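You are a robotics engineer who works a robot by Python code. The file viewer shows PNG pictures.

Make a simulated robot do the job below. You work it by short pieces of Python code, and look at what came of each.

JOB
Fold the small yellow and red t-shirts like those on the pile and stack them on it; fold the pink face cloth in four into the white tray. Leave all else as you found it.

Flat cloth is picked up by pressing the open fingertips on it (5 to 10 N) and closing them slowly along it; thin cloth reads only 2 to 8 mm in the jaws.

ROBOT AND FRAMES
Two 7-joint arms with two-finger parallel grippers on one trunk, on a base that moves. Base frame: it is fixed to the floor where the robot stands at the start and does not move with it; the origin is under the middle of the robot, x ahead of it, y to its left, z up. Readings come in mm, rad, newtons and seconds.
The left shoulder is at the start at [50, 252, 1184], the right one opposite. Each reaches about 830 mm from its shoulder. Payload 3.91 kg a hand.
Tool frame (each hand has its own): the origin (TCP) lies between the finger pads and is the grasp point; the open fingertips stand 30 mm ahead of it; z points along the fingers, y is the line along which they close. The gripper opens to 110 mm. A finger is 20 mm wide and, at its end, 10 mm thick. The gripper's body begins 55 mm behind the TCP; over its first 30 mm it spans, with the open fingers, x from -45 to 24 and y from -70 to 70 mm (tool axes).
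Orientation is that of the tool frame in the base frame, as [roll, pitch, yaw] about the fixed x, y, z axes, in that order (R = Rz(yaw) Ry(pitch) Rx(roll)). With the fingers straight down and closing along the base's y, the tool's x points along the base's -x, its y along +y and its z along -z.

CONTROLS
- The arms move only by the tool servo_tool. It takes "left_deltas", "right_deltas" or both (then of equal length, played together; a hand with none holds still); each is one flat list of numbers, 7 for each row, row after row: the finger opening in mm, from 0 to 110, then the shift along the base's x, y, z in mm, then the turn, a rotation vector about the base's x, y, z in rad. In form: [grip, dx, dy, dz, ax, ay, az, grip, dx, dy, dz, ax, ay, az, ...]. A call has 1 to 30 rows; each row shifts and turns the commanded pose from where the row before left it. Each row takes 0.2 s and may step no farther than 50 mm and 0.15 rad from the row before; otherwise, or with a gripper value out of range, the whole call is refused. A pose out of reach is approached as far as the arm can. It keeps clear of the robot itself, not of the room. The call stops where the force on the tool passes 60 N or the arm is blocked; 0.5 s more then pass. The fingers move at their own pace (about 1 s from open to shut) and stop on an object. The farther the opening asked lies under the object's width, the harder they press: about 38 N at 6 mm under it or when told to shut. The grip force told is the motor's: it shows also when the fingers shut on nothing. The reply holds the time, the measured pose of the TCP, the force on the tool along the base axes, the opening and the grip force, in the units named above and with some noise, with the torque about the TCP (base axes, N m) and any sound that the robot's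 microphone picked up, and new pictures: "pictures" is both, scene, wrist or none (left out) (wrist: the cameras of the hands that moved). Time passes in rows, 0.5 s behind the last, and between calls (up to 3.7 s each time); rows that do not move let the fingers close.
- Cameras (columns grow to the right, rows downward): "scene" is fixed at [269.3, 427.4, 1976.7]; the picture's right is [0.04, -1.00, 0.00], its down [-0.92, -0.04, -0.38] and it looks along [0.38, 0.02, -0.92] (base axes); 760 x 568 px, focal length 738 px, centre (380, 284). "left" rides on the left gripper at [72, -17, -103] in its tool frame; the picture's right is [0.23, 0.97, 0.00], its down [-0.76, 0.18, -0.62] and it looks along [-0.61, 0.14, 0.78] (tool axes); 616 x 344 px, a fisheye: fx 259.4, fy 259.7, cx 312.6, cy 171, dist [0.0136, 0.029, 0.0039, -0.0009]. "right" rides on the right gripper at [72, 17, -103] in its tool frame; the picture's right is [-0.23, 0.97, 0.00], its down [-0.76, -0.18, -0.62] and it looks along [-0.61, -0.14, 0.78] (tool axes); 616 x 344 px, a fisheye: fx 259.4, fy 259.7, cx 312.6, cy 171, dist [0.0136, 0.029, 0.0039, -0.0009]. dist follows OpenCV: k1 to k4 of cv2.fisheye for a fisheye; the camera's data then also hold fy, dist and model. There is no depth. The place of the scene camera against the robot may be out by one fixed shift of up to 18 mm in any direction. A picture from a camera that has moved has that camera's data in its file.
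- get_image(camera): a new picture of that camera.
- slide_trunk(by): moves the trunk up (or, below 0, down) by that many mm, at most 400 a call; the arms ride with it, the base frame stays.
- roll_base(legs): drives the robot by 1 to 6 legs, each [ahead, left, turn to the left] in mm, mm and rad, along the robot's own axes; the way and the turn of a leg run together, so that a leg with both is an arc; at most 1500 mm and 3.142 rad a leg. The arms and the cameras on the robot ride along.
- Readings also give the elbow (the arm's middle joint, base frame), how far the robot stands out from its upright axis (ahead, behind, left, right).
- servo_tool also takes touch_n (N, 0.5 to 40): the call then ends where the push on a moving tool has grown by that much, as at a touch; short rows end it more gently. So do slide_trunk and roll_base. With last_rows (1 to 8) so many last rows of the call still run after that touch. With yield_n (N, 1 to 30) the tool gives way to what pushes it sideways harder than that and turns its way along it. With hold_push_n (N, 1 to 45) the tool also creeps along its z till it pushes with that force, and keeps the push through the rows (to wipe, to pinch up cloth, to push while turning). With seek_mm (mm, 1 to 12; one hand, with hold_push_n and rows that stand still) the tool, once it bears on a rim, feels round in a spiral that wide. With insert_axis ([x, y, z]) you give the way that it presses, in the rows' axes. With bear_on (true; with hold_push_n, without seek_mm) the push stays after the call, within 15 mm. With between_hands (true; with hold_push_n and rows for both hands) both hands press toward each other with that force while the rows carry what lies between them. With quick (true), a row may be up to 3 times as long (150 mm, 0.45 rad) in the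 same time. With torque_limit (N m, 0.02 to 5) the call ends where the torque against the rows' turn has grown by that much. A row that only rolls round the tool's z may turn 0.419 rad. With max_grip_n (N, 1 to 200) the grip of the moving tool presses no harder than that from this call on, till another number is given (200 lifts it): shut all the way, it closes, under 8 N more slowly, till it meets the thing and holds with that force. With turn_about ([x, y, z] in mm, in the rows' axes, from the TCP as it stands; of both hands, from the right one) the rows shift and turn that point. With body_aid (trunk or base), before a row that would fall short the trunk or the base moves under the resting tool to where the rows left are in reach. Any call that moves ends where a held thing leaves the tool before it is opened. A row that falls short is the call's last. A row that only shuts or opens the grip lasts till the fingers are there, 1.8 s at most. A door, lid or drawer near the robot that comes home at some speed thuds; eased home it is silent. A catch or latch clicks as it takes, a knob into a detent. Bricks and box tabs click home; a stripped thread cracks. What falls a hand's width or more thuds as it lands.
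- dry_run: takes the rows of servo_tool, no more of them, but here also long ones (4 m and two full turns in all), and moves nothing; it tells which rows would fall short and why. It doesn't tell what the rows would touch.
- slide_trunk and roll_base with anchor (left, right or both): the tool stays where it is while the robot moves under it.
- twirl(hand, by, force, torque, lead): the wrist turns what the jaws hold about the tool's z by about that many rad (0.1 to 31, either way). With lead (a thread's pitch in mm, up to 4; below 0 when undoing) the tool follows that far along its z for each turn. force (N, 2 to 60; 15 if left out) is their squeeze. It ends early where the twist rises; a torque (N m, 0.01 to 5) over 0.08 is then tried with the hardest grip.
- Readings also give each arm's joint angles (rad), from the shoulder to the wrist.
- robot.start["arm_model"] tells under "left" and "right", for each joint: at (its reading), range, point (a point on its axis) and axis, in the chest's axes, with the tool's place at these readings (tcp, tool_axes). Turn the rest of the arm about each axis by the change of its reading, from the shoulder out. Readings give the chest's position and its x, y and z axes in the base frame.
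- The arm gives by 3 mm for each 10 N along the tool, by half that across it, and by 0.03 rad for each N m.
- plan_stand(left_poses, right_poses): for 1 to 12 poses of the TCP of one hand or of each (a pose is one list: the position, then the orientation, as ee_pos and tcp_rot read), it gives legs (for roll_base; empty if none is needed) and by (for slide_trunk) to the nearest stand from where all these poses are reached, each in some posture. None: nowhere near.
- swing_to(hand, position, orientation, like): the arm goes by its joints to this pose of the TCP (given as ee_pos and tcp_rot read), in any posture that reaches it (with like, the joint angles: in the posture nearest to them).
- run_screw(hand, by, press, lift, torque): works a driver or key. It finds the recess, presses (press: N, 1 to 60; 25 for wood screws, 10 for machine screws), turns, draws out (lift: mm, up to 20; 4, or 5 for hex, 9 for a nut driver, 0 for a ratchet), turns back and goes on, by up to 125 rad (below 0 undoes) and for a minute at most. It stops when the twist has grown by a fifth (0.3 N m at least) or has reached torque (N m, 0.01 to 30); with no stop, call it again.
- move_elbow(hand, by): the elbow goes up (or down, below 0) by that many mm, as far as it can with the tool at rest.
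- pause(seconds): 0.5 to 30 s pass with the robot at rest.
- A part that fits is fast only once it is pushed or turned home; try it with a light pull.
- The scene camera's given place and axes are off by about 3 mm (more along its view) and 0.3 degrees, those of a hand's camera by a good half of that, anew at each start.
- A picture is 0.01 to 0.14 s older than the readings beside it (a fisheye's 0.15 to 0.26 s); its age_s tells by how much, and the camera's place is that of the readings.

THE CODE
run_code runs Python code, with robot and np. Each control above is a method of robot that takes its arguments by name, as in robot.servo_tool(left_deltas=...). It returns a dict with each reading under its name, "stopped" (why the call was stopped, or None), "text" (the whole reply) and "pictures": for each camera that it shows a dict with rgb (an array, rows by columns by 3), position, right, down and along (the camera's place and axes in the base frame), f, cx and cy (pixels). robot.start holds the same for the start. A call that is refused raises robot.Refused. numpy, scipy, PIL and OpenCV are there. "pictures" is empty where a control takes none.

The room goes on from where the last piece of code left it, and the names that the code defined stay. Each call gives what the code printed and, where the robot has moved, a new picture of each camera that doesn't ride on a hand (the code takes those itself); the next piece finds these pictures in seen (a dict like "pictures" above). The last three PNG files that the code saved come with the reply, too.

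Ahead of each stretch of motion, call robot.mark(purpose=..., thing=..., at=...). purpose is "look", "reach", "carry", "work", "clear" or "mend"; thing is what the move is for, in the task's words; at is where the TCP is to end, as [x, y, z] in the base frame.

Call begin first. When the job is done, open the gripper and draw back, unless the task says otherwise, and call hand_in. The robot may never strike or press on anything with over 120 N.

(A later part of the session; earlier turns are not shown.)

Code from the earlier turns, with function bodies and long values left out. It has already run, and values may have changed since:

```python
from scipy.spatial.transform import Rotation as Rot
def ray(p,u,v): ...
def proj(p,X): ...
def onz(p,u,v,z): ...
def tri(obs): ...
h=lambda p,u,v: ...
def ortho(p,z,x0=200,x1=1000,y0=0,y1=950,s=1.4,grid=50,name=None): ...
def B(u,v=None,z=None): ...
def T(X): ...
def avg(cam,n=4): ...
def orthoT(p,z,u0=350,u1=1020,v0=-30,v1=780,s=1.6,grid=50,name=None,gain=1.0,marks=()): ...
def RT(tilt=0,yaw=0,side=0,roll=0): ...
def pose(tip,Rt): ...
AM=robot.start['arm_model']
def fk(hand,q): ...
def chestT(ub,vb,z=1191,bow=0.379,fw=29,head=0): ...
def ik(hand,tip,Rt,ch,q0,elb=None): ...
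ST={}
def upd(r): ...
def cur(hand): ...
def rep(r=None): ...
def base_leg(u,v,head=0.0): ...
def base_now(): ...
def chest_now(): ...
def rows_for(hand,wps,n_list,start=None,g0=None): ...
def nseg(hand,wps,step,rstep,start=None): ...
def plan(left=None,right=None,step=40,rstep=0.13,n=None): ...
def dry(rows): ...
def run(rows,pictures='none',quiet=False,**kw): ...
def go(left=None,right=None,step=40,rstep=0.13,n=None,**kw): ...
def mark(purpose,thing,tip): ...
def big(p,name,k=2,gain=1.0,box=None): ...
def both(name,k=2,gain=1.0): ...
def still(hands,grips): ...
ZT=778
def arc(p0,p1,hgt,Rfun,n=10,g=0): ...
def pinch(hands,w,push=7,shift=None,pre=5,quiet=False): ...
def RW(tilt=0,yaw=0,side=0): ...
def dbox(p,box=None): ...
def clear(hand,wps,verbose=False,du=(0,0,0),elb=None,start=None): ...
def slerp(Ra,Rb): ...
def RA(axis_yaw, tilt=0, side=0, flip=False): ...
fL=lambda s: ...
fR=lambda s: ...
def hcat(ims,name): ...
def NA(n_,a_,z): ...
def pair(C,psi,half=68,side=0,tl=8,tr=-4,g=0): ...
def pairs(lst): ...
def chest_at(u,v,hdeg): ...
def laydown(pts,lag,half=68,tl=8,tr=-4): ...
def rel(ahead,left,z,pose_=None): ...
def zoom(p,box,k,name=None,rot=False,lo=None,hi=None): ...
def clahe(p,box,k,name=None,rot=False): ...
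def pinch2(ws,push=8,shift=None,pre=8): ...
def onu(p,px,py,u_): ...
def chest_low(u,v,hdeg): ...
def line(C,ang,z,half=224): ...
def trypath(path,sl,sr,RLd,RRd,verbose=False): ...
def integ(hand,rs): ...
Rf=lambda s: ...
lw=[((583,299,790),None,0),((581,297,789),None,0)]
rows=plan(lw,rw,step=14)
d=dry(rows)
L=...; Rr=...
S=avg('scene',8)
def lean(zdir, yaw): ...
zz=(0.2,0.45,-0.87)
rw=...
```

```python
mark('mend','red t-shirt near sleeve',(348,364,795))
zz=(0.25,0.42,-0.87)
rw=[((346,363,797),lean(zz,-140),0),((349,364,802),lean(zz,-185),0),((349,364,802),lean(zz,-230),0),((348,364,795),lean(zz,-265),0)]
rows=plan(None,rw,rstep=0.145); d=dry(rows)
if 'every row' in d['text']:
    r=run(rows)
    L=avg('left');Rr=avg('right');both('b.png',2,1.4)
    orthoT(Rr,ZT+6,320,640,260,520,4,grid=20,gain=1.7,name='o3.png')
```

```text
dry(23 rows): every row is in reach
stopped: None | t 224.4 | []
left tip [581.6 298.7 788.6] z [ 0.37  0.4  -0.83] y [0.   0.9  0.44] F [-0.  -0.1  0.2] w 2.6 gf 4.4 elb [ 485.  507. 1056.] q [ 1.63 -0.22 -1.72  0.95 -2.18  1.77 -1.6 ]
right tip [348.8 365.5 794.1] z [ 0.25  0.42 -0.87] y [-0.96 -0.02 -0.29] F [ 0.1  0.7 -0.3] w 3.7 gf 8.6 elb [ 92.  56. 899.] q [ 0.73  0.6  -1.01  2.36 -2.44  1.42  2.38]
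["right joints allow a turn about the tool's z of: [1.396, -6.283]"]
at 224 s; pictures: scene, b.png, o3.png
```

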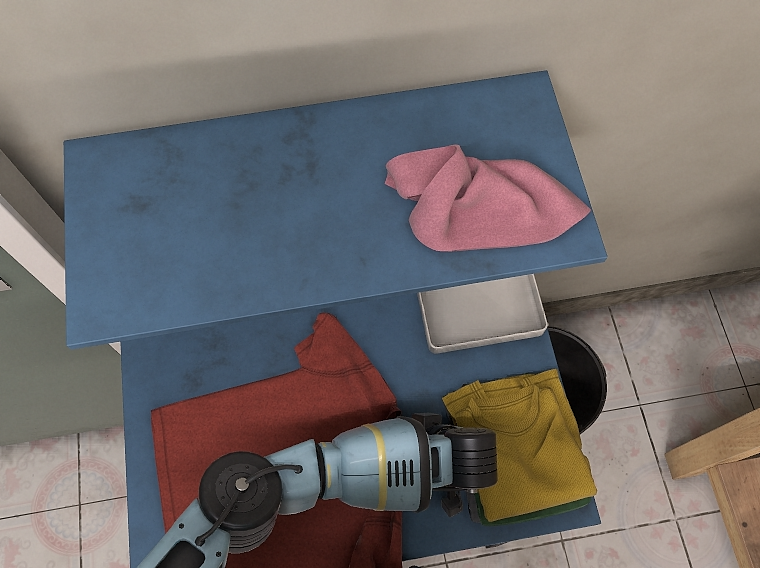

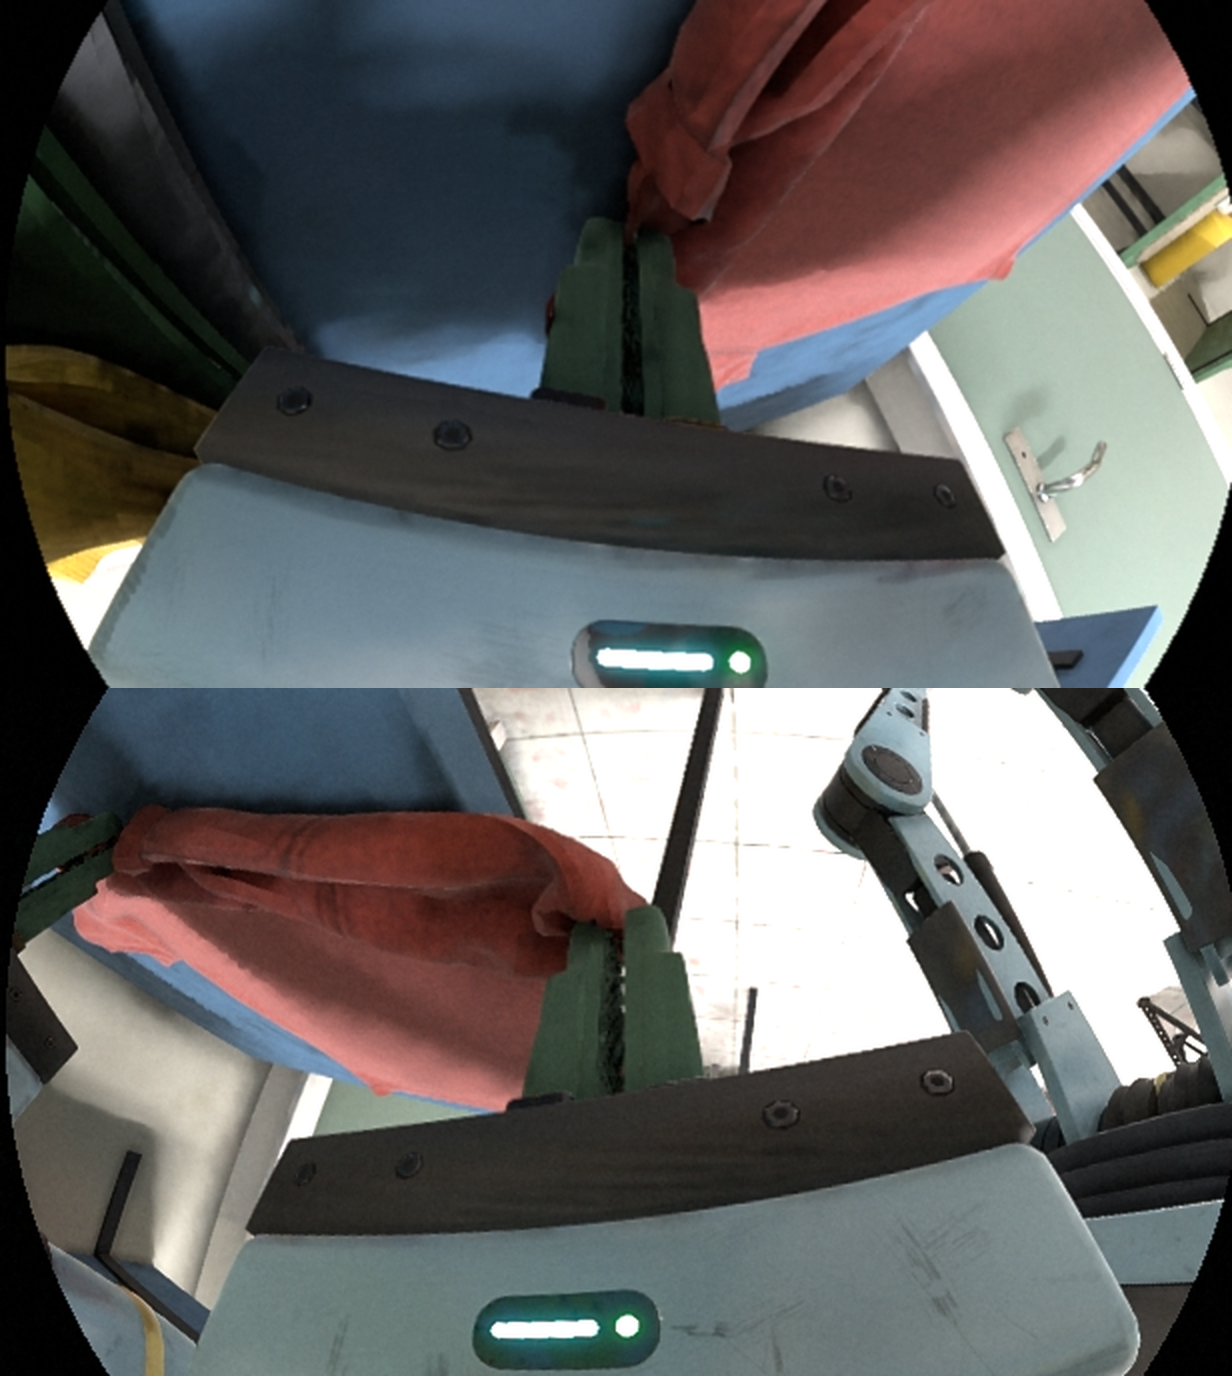

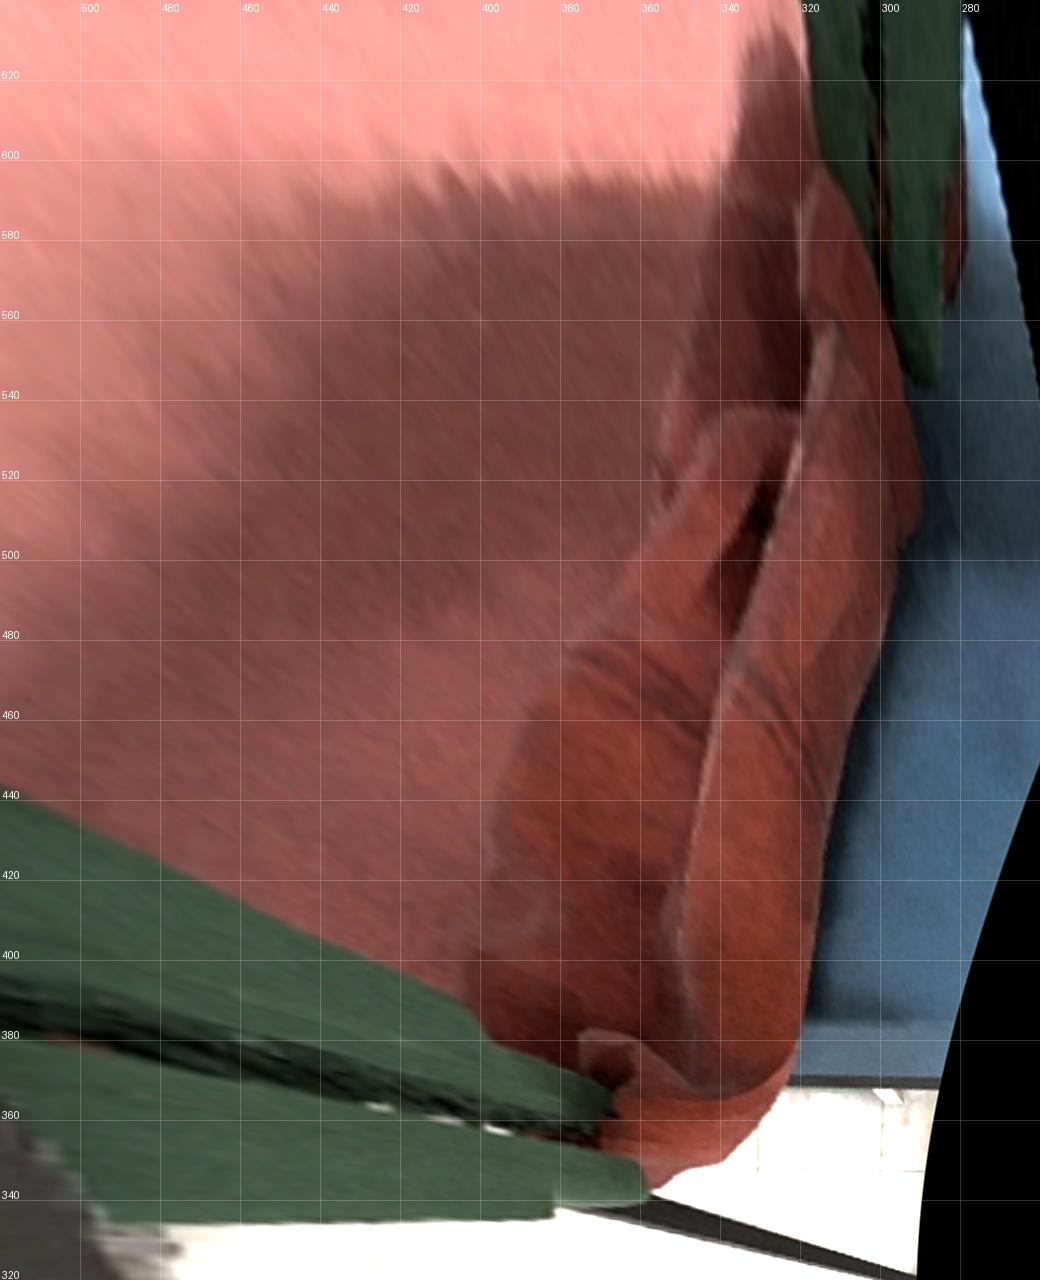

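```python
S=avg('scene',8);orthoT(S,ZT+4,370,830,200,740,2.4,name='o.png',gain=1.5)
print(T(np.array(Rr['position'])),T(np.array(L['position'])))
big(Rr,'b.png',4,1.6,(20,30,350,220))
big(L,'b2.png',4,1.6,(270,0,600,200))
```

```text
[308.94 243.23 875.2 ] [464.69 241.45 867.5 ]
at 224 s; pictures: o.png, b.png, b2.png
```

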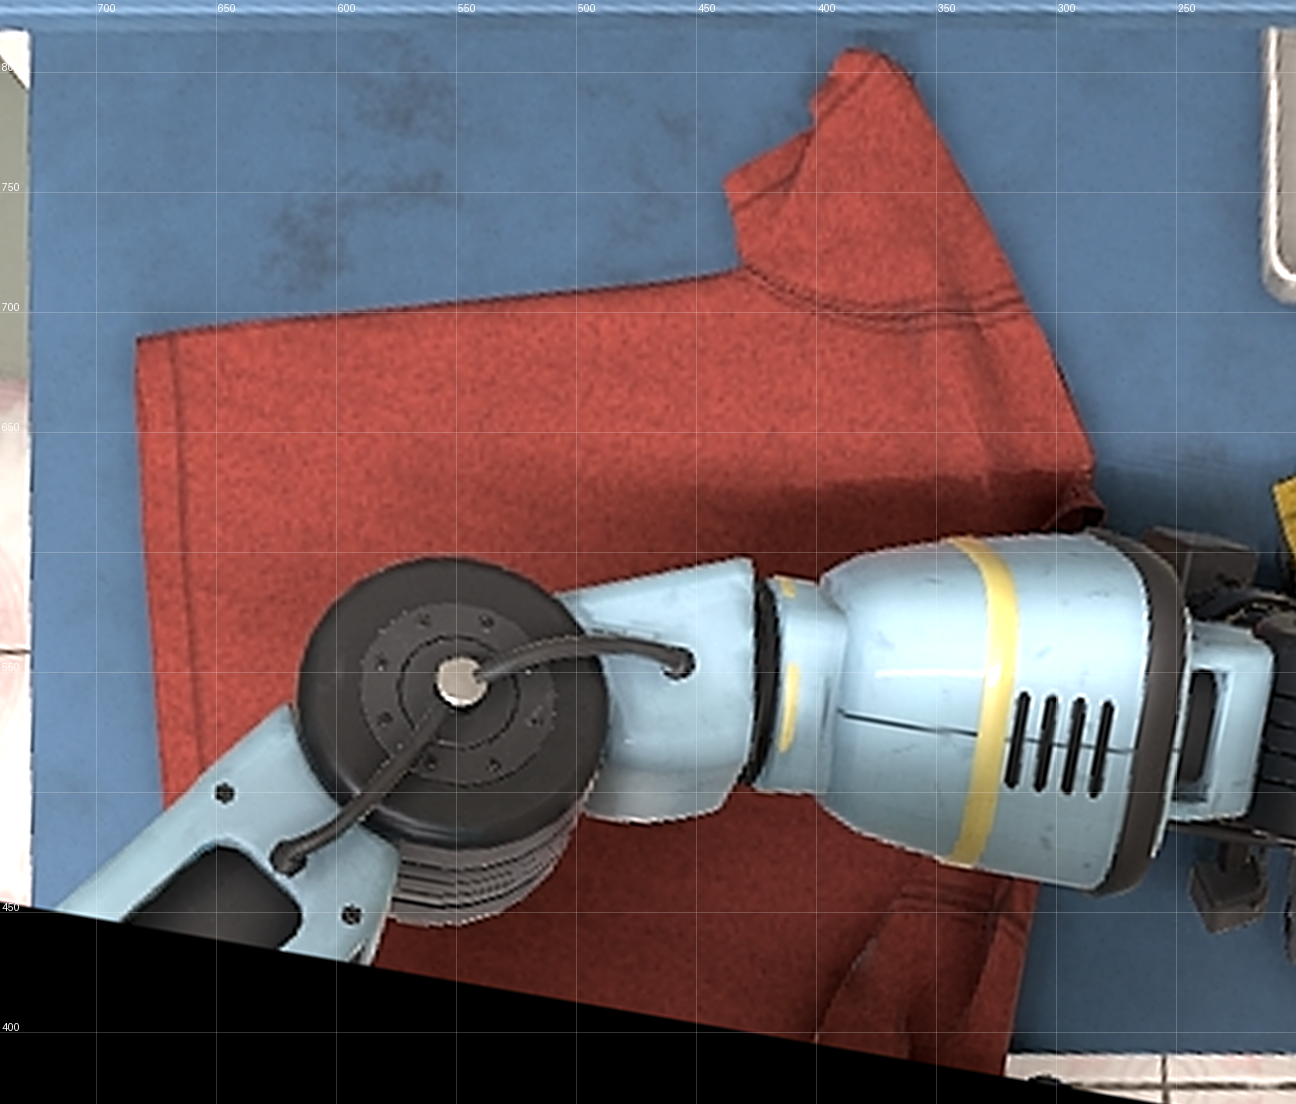

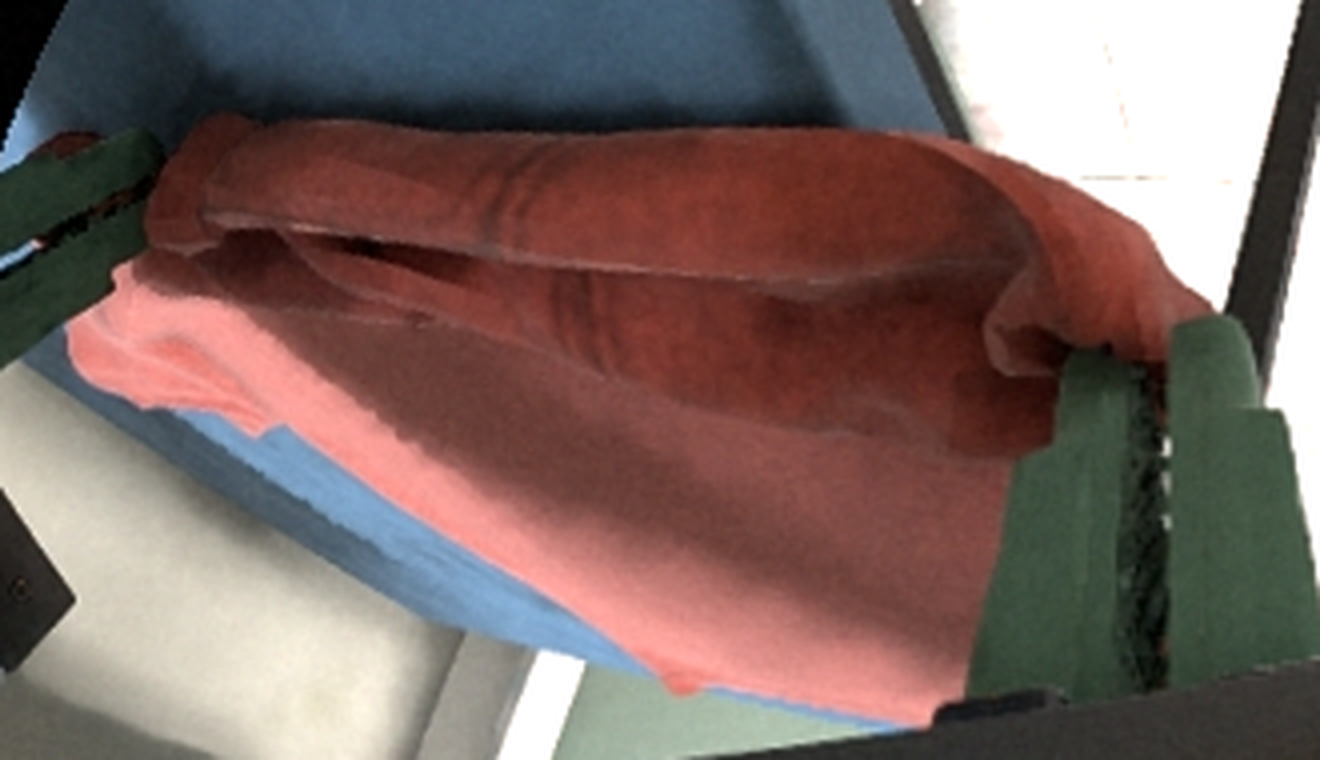

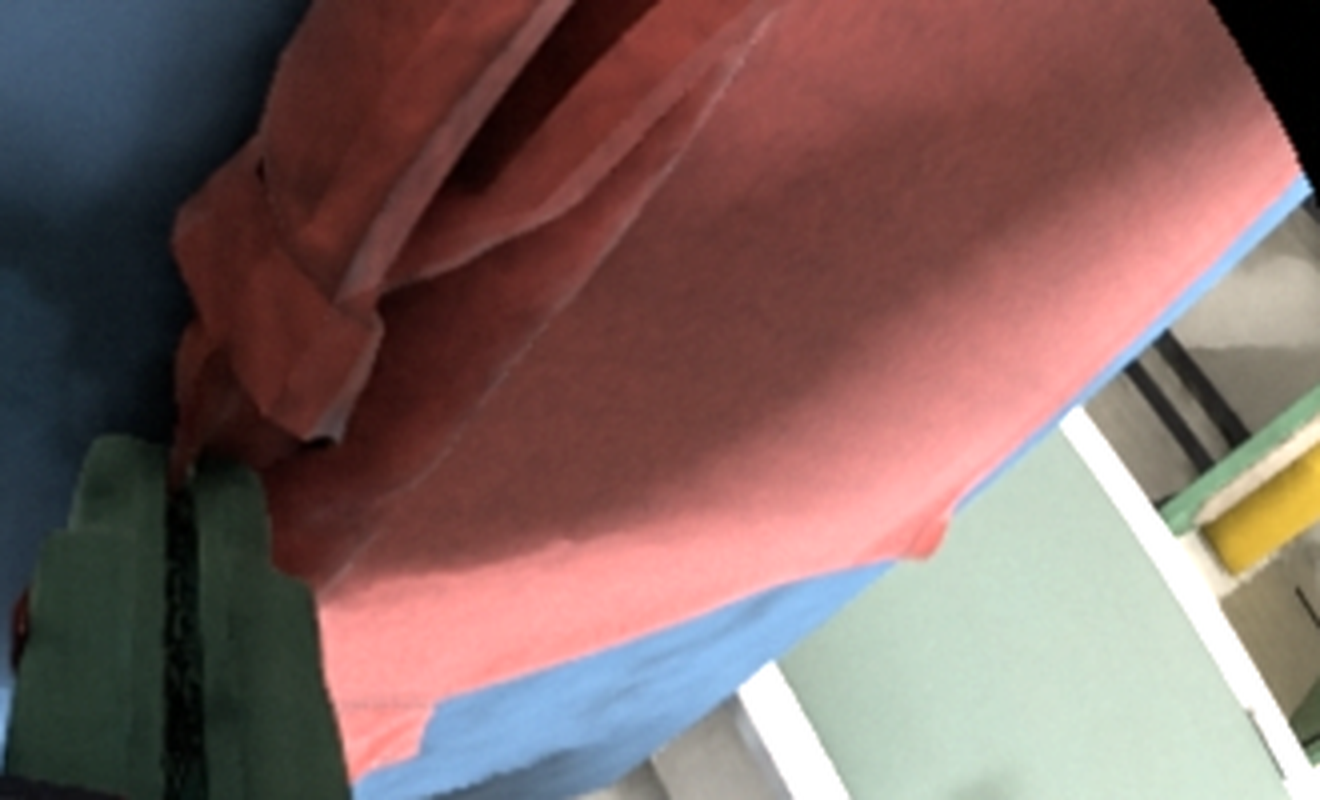

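```python
def tryL(Rs,u_s,u_e):
    lw=[((581,296,790),RT(22,0,20),18),((580,286,788),RT(20,0,12),18),((578,272,788),RT(20,0,8),18),((570,274,815),RT(16,0,5),18),
        ((u_s+10,355,822),Rs,14),((u_s,358,792),Rs,14),(((u_s+u_e)/2,315,789),Rs,14),((u_e,268,788),Rs,14),((u_e+5,266,820),Rs,14)]
    clear('left',lw); rows=plan(lw,None,step=24); return rows,dry(rows)
for Rs in (RT(10,-15),RT(0,-15),RT(5,-35),RT(0,-15,-10)):
    tryL(Rs,498,482)
```

```text
left shelf clearance 94.0 ik err 0.0 body over table 51.0
dry(19 rows): every row is in reach
left shelf clearance 97.0 ik err 0.0 body over table 51.0
dry(19 rows): every row is in reach
left shelf clearance 87.0 ik err 0.0 body over table 51.0
dry(20 rows): every row is in reach
left shelf clearance 99.0 ik err 0.0 body over table 51.0
dry(19 rows): every row is in reach
at 224 s; pictures: scene
```

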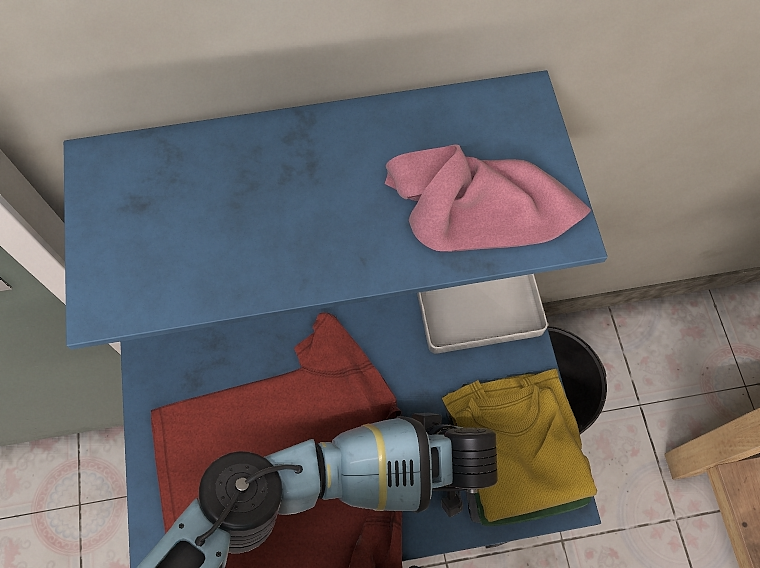

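```python
mark('mend','red t-shirt near shoulder',(508,355,826))
Rs=RT(8,-15)
lw=[((581,296,790),RT(22,0,20),18),((580,286,788),RT(20,0,12),18),((578,272,788),RT(20,0,8),18),((572,272,820),RT(16,0,5),18),((508,355,828),Rs,18)]
rw=[((350,364,792),None,0),((352,362,790),None,0),((354,360,788),None,0),(None,None,0),(None,None,0)]
r=go(lw,rw,step=26)
L=avg('left');Rr=avg('right');both('b.png',2,1.4)
orthoT(L,ZT+6,380,680,230,440,4,grid=20,gain=1.5,name='o3.png')
```

```text
stopped: None | t 227.2 | []
left tip [508.2 354.5 828. ] z [ 0.14 -0.04 -0.99] y [0.26 0.97 0.  ] F [ 0.  -0.3  0.4] w 18.5 gf 0.1 elb [ 557.  661. 1049.] q [ 1.6   0.29 -1.53  1.83 -2.08  1.61 -1.49]
right tip [354.3 359.2 788.3] z [ 0.25  0.42 -0.87] y [-0.96 -0.02 -0.29] F [-0.1  0.7 -0.3] w 3.7 gf 8.1 elb [ 90.  53. 902.] q [ 0.73  0.61 -1.01  2.33 -2.42  1.4   2.35]
["left joints allow a turn about the tool's z of: [1.571, -4.887]", "right joints allow a turn about the tool's z of: [1.396, -6.283]"]
at 227 s; pictures: scene, b.png, o3.png
```

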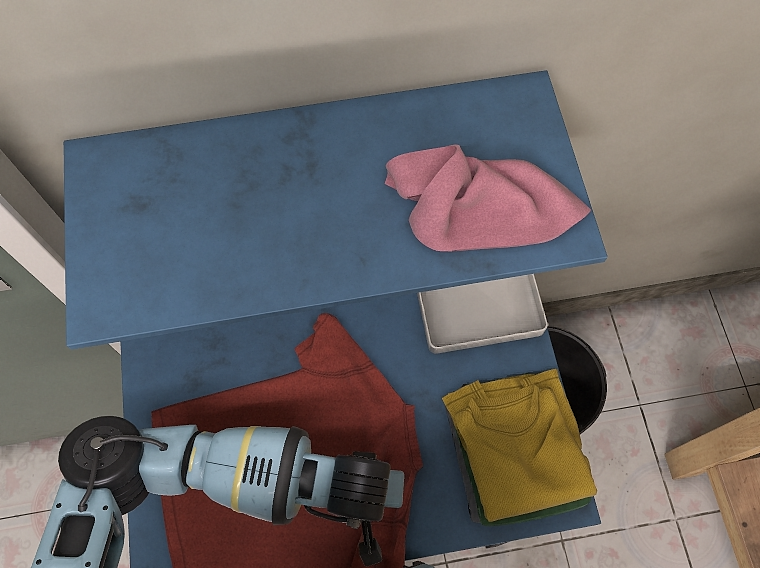

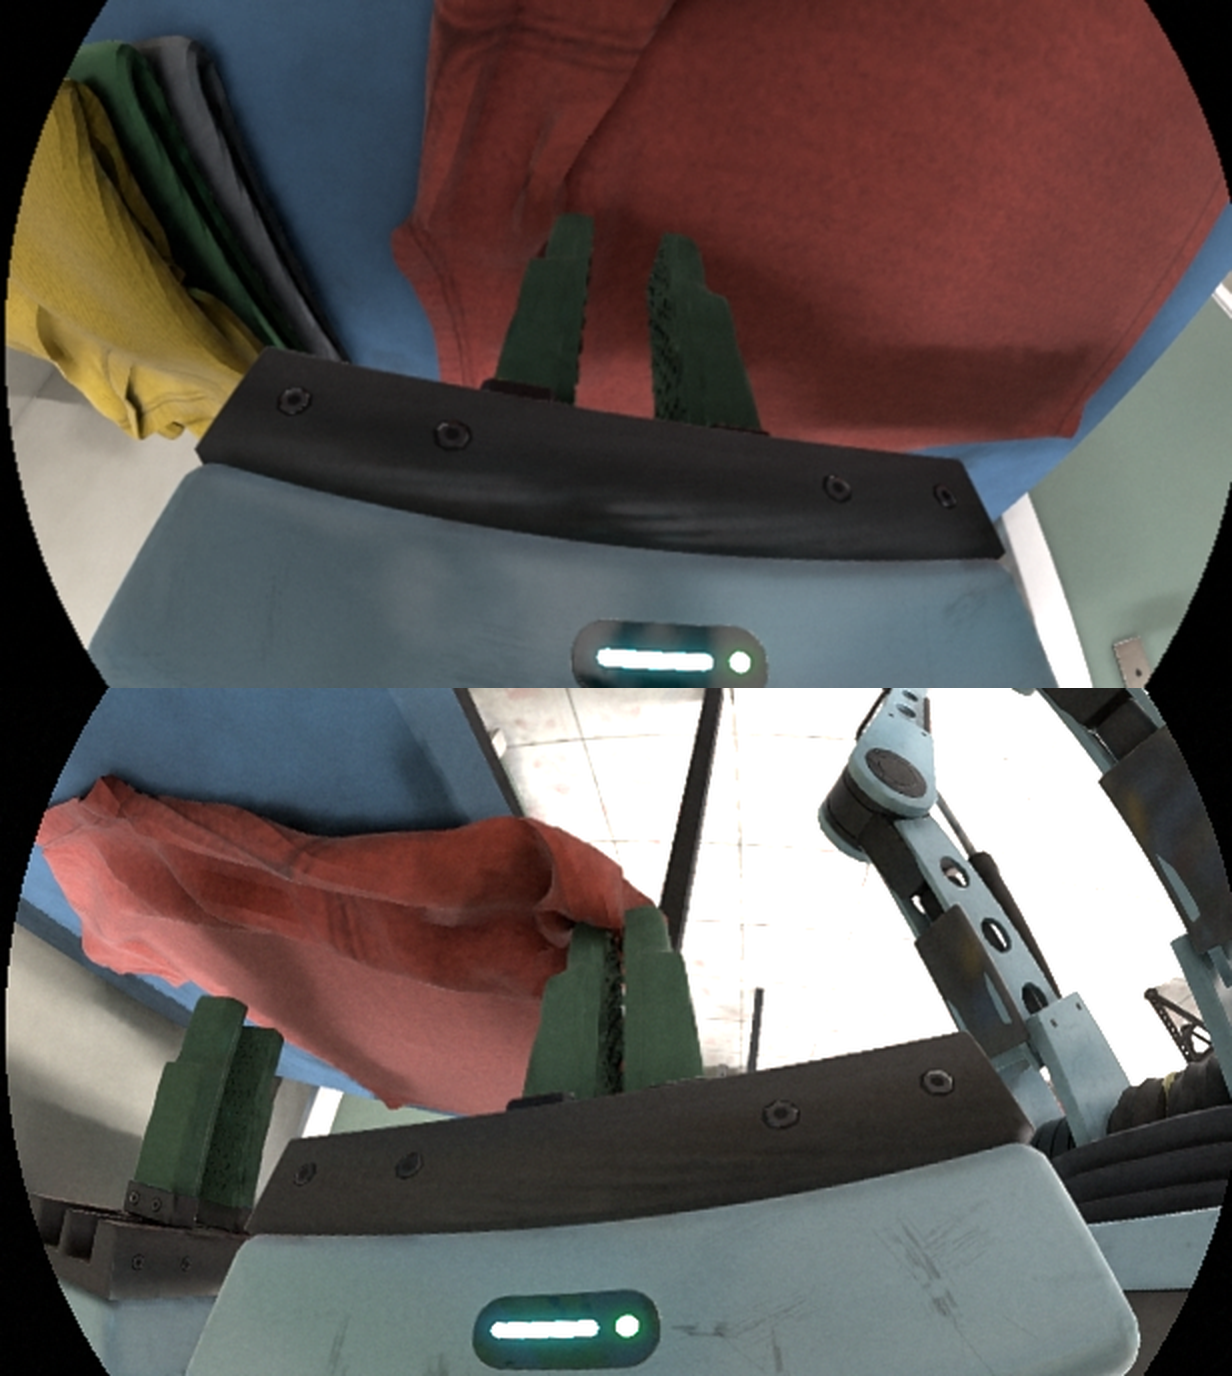

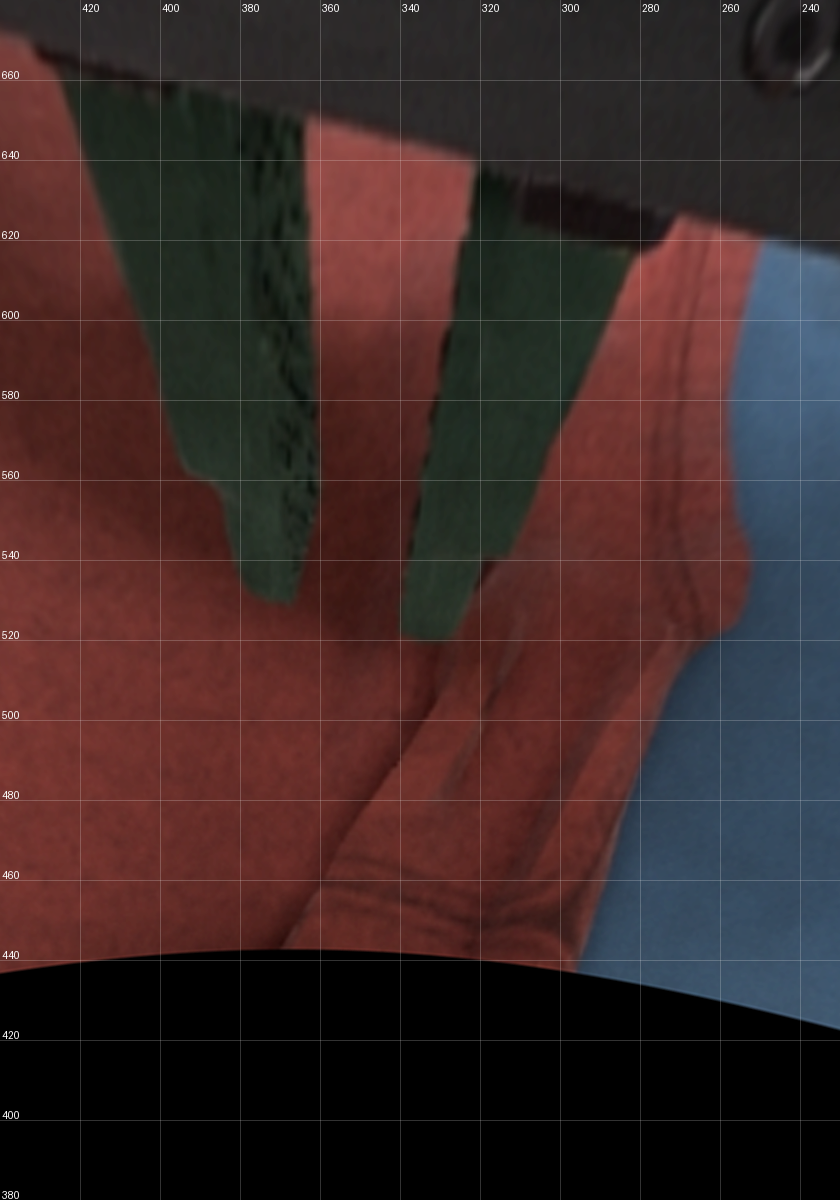

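```python
def RC(close_dir_deg,tilt_dir=(0,0)):
    return lean((tilt_dir[0],tilt_dir[1],-1),close_dir_deg)
Rg=lean((-0.05,-0.2,-1),96.5)
lw=[((600,455,850),slerp(cur('left')[1],Rg)(0.5),30),((697,555,826),Rg,30)]
clear('left',lw,True); rows=plan(lw,None,step=40,rstep=0.145); d=dry(rows)
if 'every row' in d['text']:
    mark('mend','red t-shirt far side seam',(697,555,826))
    r=run(rows)
    L=avg('left');Rr=avg('right');both('b.png',2,1.4)
    orthoT(L,ZT+3,600,800,420,720,4,grid=20,gain=1.5,name='o3.png')
```

```text
[538. 388. 835.] clr 90 err 0.0 [ 1.57  0.41 -1.45  1.85 -2.04  1.62 -1.29] elb [ 560.  700. 1047.] wr [ 519.  394. 1054.]
[569. 421. 843.] clr 87 err 0.0 [ 1.55  0.52 -1.36  1.85 -1.98  1.62 -1.1 ] elb [ 560.  738. 1047.] wr [ 560.  430. 1062.]
[600. 455. 850.] clr 46 err 0.0 [ 1.52  0.63 -1.28  1.83 -1.92  1.6  -0.91] elb [ 556.  775. 1050.] wr [ 600.  470. 1069.]
[632. 488. 842.] clr 12 err 0.0 [ 1.47  0.72 -1.21  1.77 -1.89  1.55 -0.75] elb [ 548.  805. 1048.] wr [ 639.  511. 1061.]
[664. 521. 834.] clr -10 err 0.0 [ 1.43  0.79 -1.15  1.69 -1.85  1.5  -0.59] elb [ 539.  831. 1047.] wr [ 674.  554. 1051.]
[697. 555. 826.] clr -7 err 0.0 [ 1.39  0.85 -1.1   1.6  -1.8   1.44 -0.42] elb [ 530.  850. 1047.] wr [ 708.  598. 1041.]
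left shelf clearance -10.0 ik err 0.0 body over table 117.0
dry(14 rows): every row is in reach
stopped: None | t 230.4 | []
left tip [696.9 554.8 825.2] z [-0.05 -0.2  -0.98] y [-0.99 -0.1   0.07] F [-0.1  0.1  0.4] w 30.3 gf 0.0 elb [ 529.  850. 1045.] q [ 1.38  0.84 -1.09  1.59 -1.8   1.45 -0.43]
right tip [354.2 359.3 788.4] z [ 0.25  0.42 -0.87] y [-0.96 -0.02 -0.29] F [-0.2  0.9 -0.3] w 3.7 gf 8.5 elb [ 90.  53. 902.] q [ 0.73  0.61 -1.01  2.33 -2.42  1.4   2.35]
["left joints allow a turn about the tool's z of: [2.618, -3.491]"]
at 230 s; pictures: scene, b.png, o3.png
```

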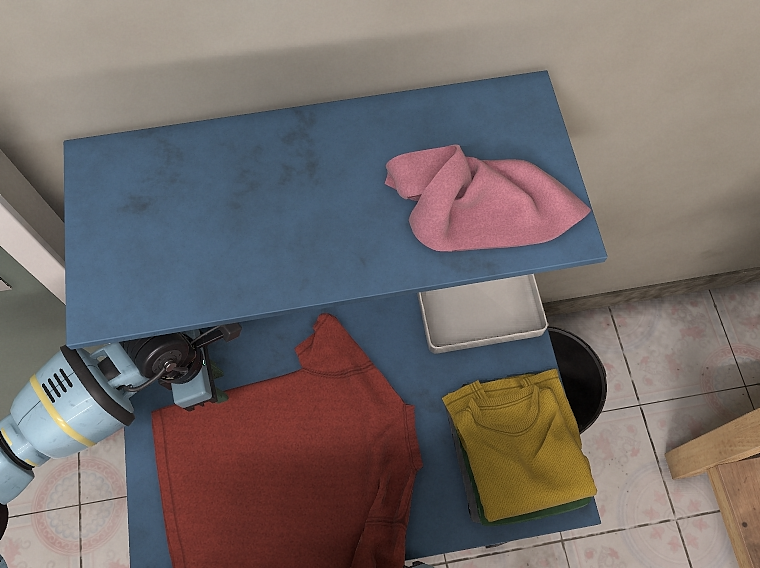

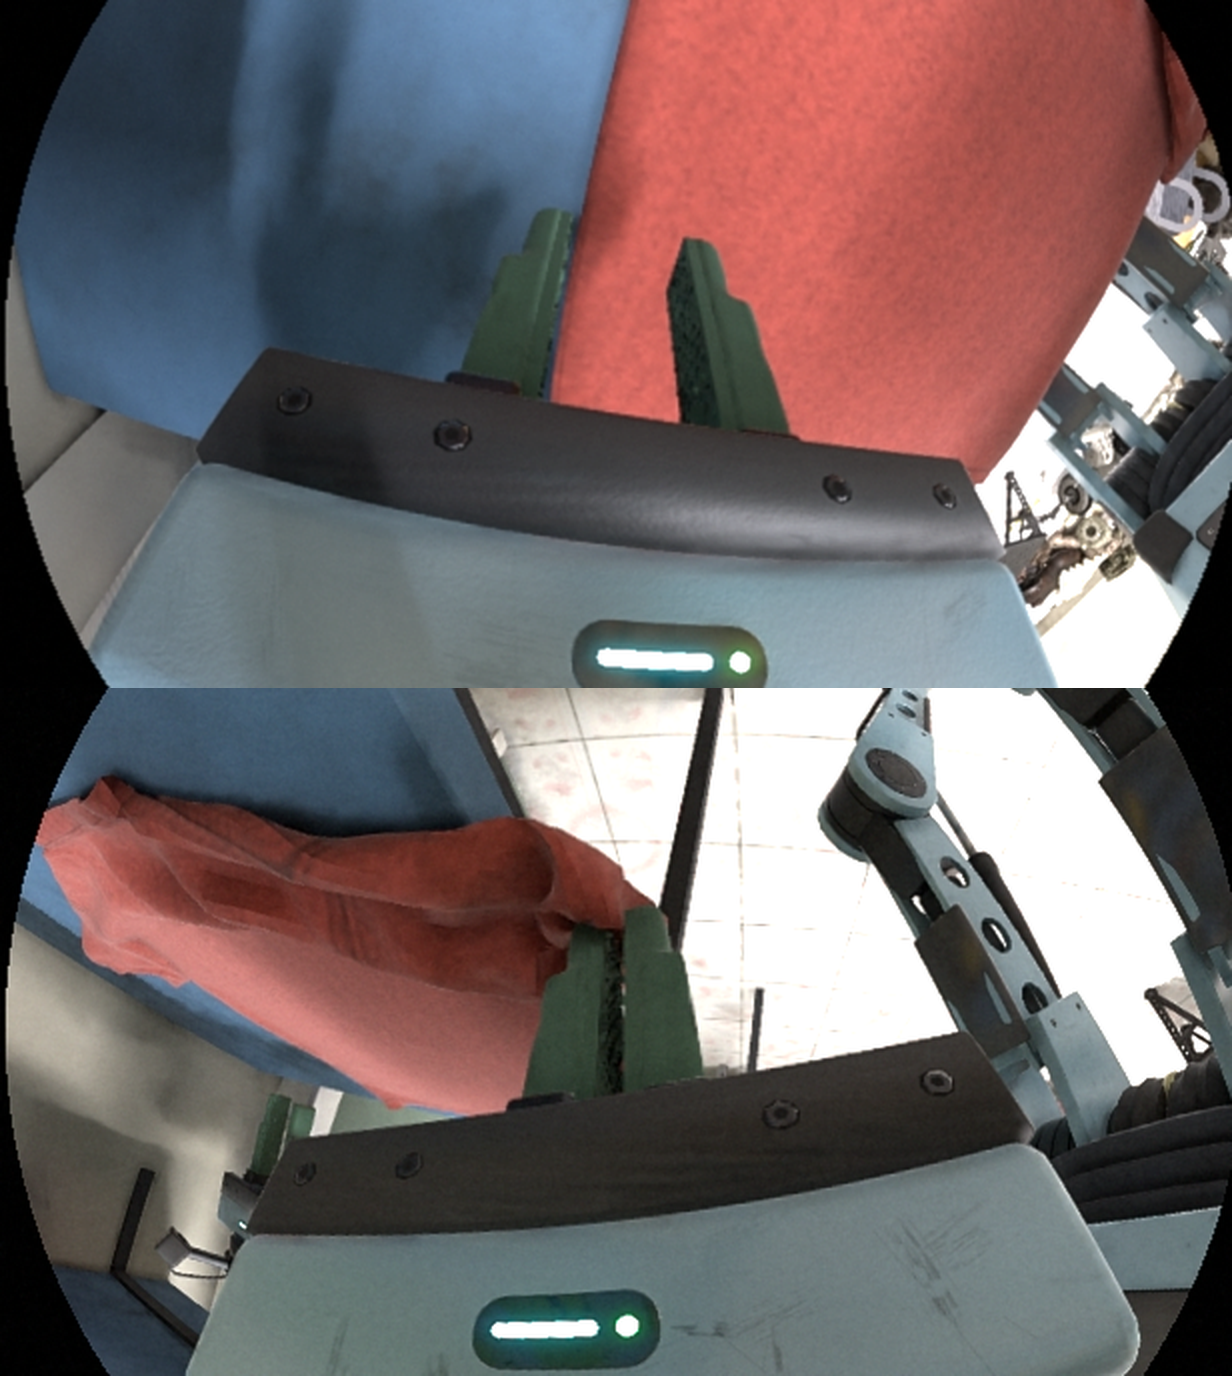

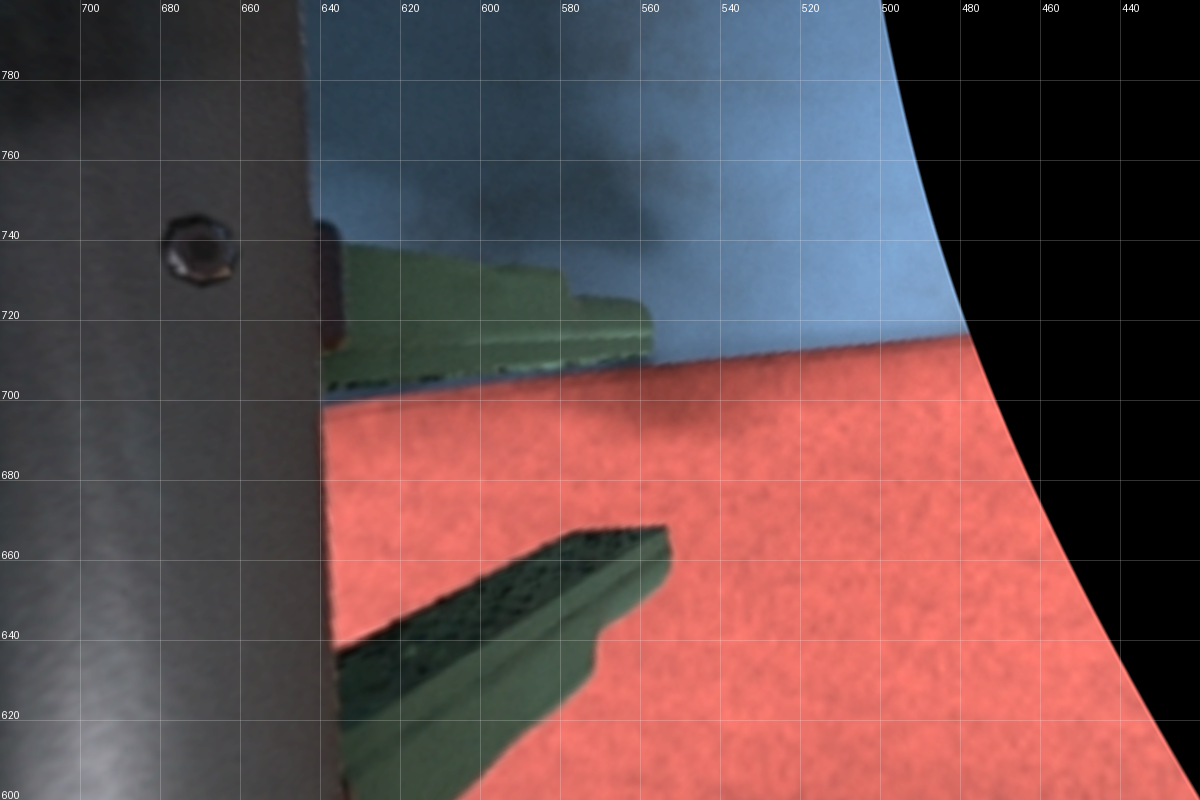

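```python
def clr(hand,wps,**kw):
    import io,contextlib
    b=io.StringIO()
    with contextlib.redirect_stdout(b): clear(hand,wps,**kw)
    t=b.getvalue(); print(t.strip()); return float(t.split('shelf clearance')[-1].split()[0])
def safe_go(left=None,right=None,step=40,rstep=0.135,n=None,minc=10,**kw):
    ok=True
    for h_,w in (('left',left),('right',right)):
        if w is not None and clr(h_,w)<minc: ok=False
    rows=plan(left,right,step,rstep,n); d=dry(rows)
    if ok and 'every row' in d['text']: return run(rows,**kw)
    print('NOT RUN'); raise SystemError('not run')
mark('mend','red t-shirt far side seam',(698,555,781))
r=go(left=[((698,555,788),Rg,30)],step=20,quiet=True)
r=pinch2({'left':30},push=8,shift={'left':(-0.994,-0.11,0)},pre=6)
p0,R_=cur('left')
if 2.8<ST['left_grip_width']<7:
    mark('mend','red t-shirt',p0+[56,-10,7])
    R2=lean((-0.12,-0.22,-1),90.5)
    r=safe_go([(p0+[6,-1,7],R_,0),(p0+[56,-10,7],R2,0)],[(None,None,0),((360,357,788),None,0)],step=12)
S=avg('scene',8);orthoT(S,ZT+4,370,830,200,740,2.4,name='o.png',gain=1.5)
L=avg('left');Rr=avg('right');both('b.png',2,1.3)
```

```text
["left joints allow a turn about the tool's z of: [2.443, -3.491]"]
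stopped: None | t 234.0 | []
left tip [685.8 549.8 779.4] z [-0.05 -0.2  -0.98] y [-0.99 -0.11  0.07] F [ 1.9 -0.2  8. ] w 2.6 gf 8.9 elb [ 522.  846. 1026.] q [ 1.31  0.82 -1.11  1.57 -1.87  1.36 -0.42]
right tip [353.9 359.7 788.1] z [ 0.25  0.42 -0.87] y [-0.96 -0.02 -0.29] F [ 0.   0.6 -0.5] w 3.7 gf 8.4 elb [ 89.  53. 902.] q [ 0.73  0.61 -1.01  2.33 -2.42  1.4   2.35]
["left joints allow a turn about the tool's z of: [2.618, -3.491]"]
at 236 s; pictures: scene, o.png, b.png
```

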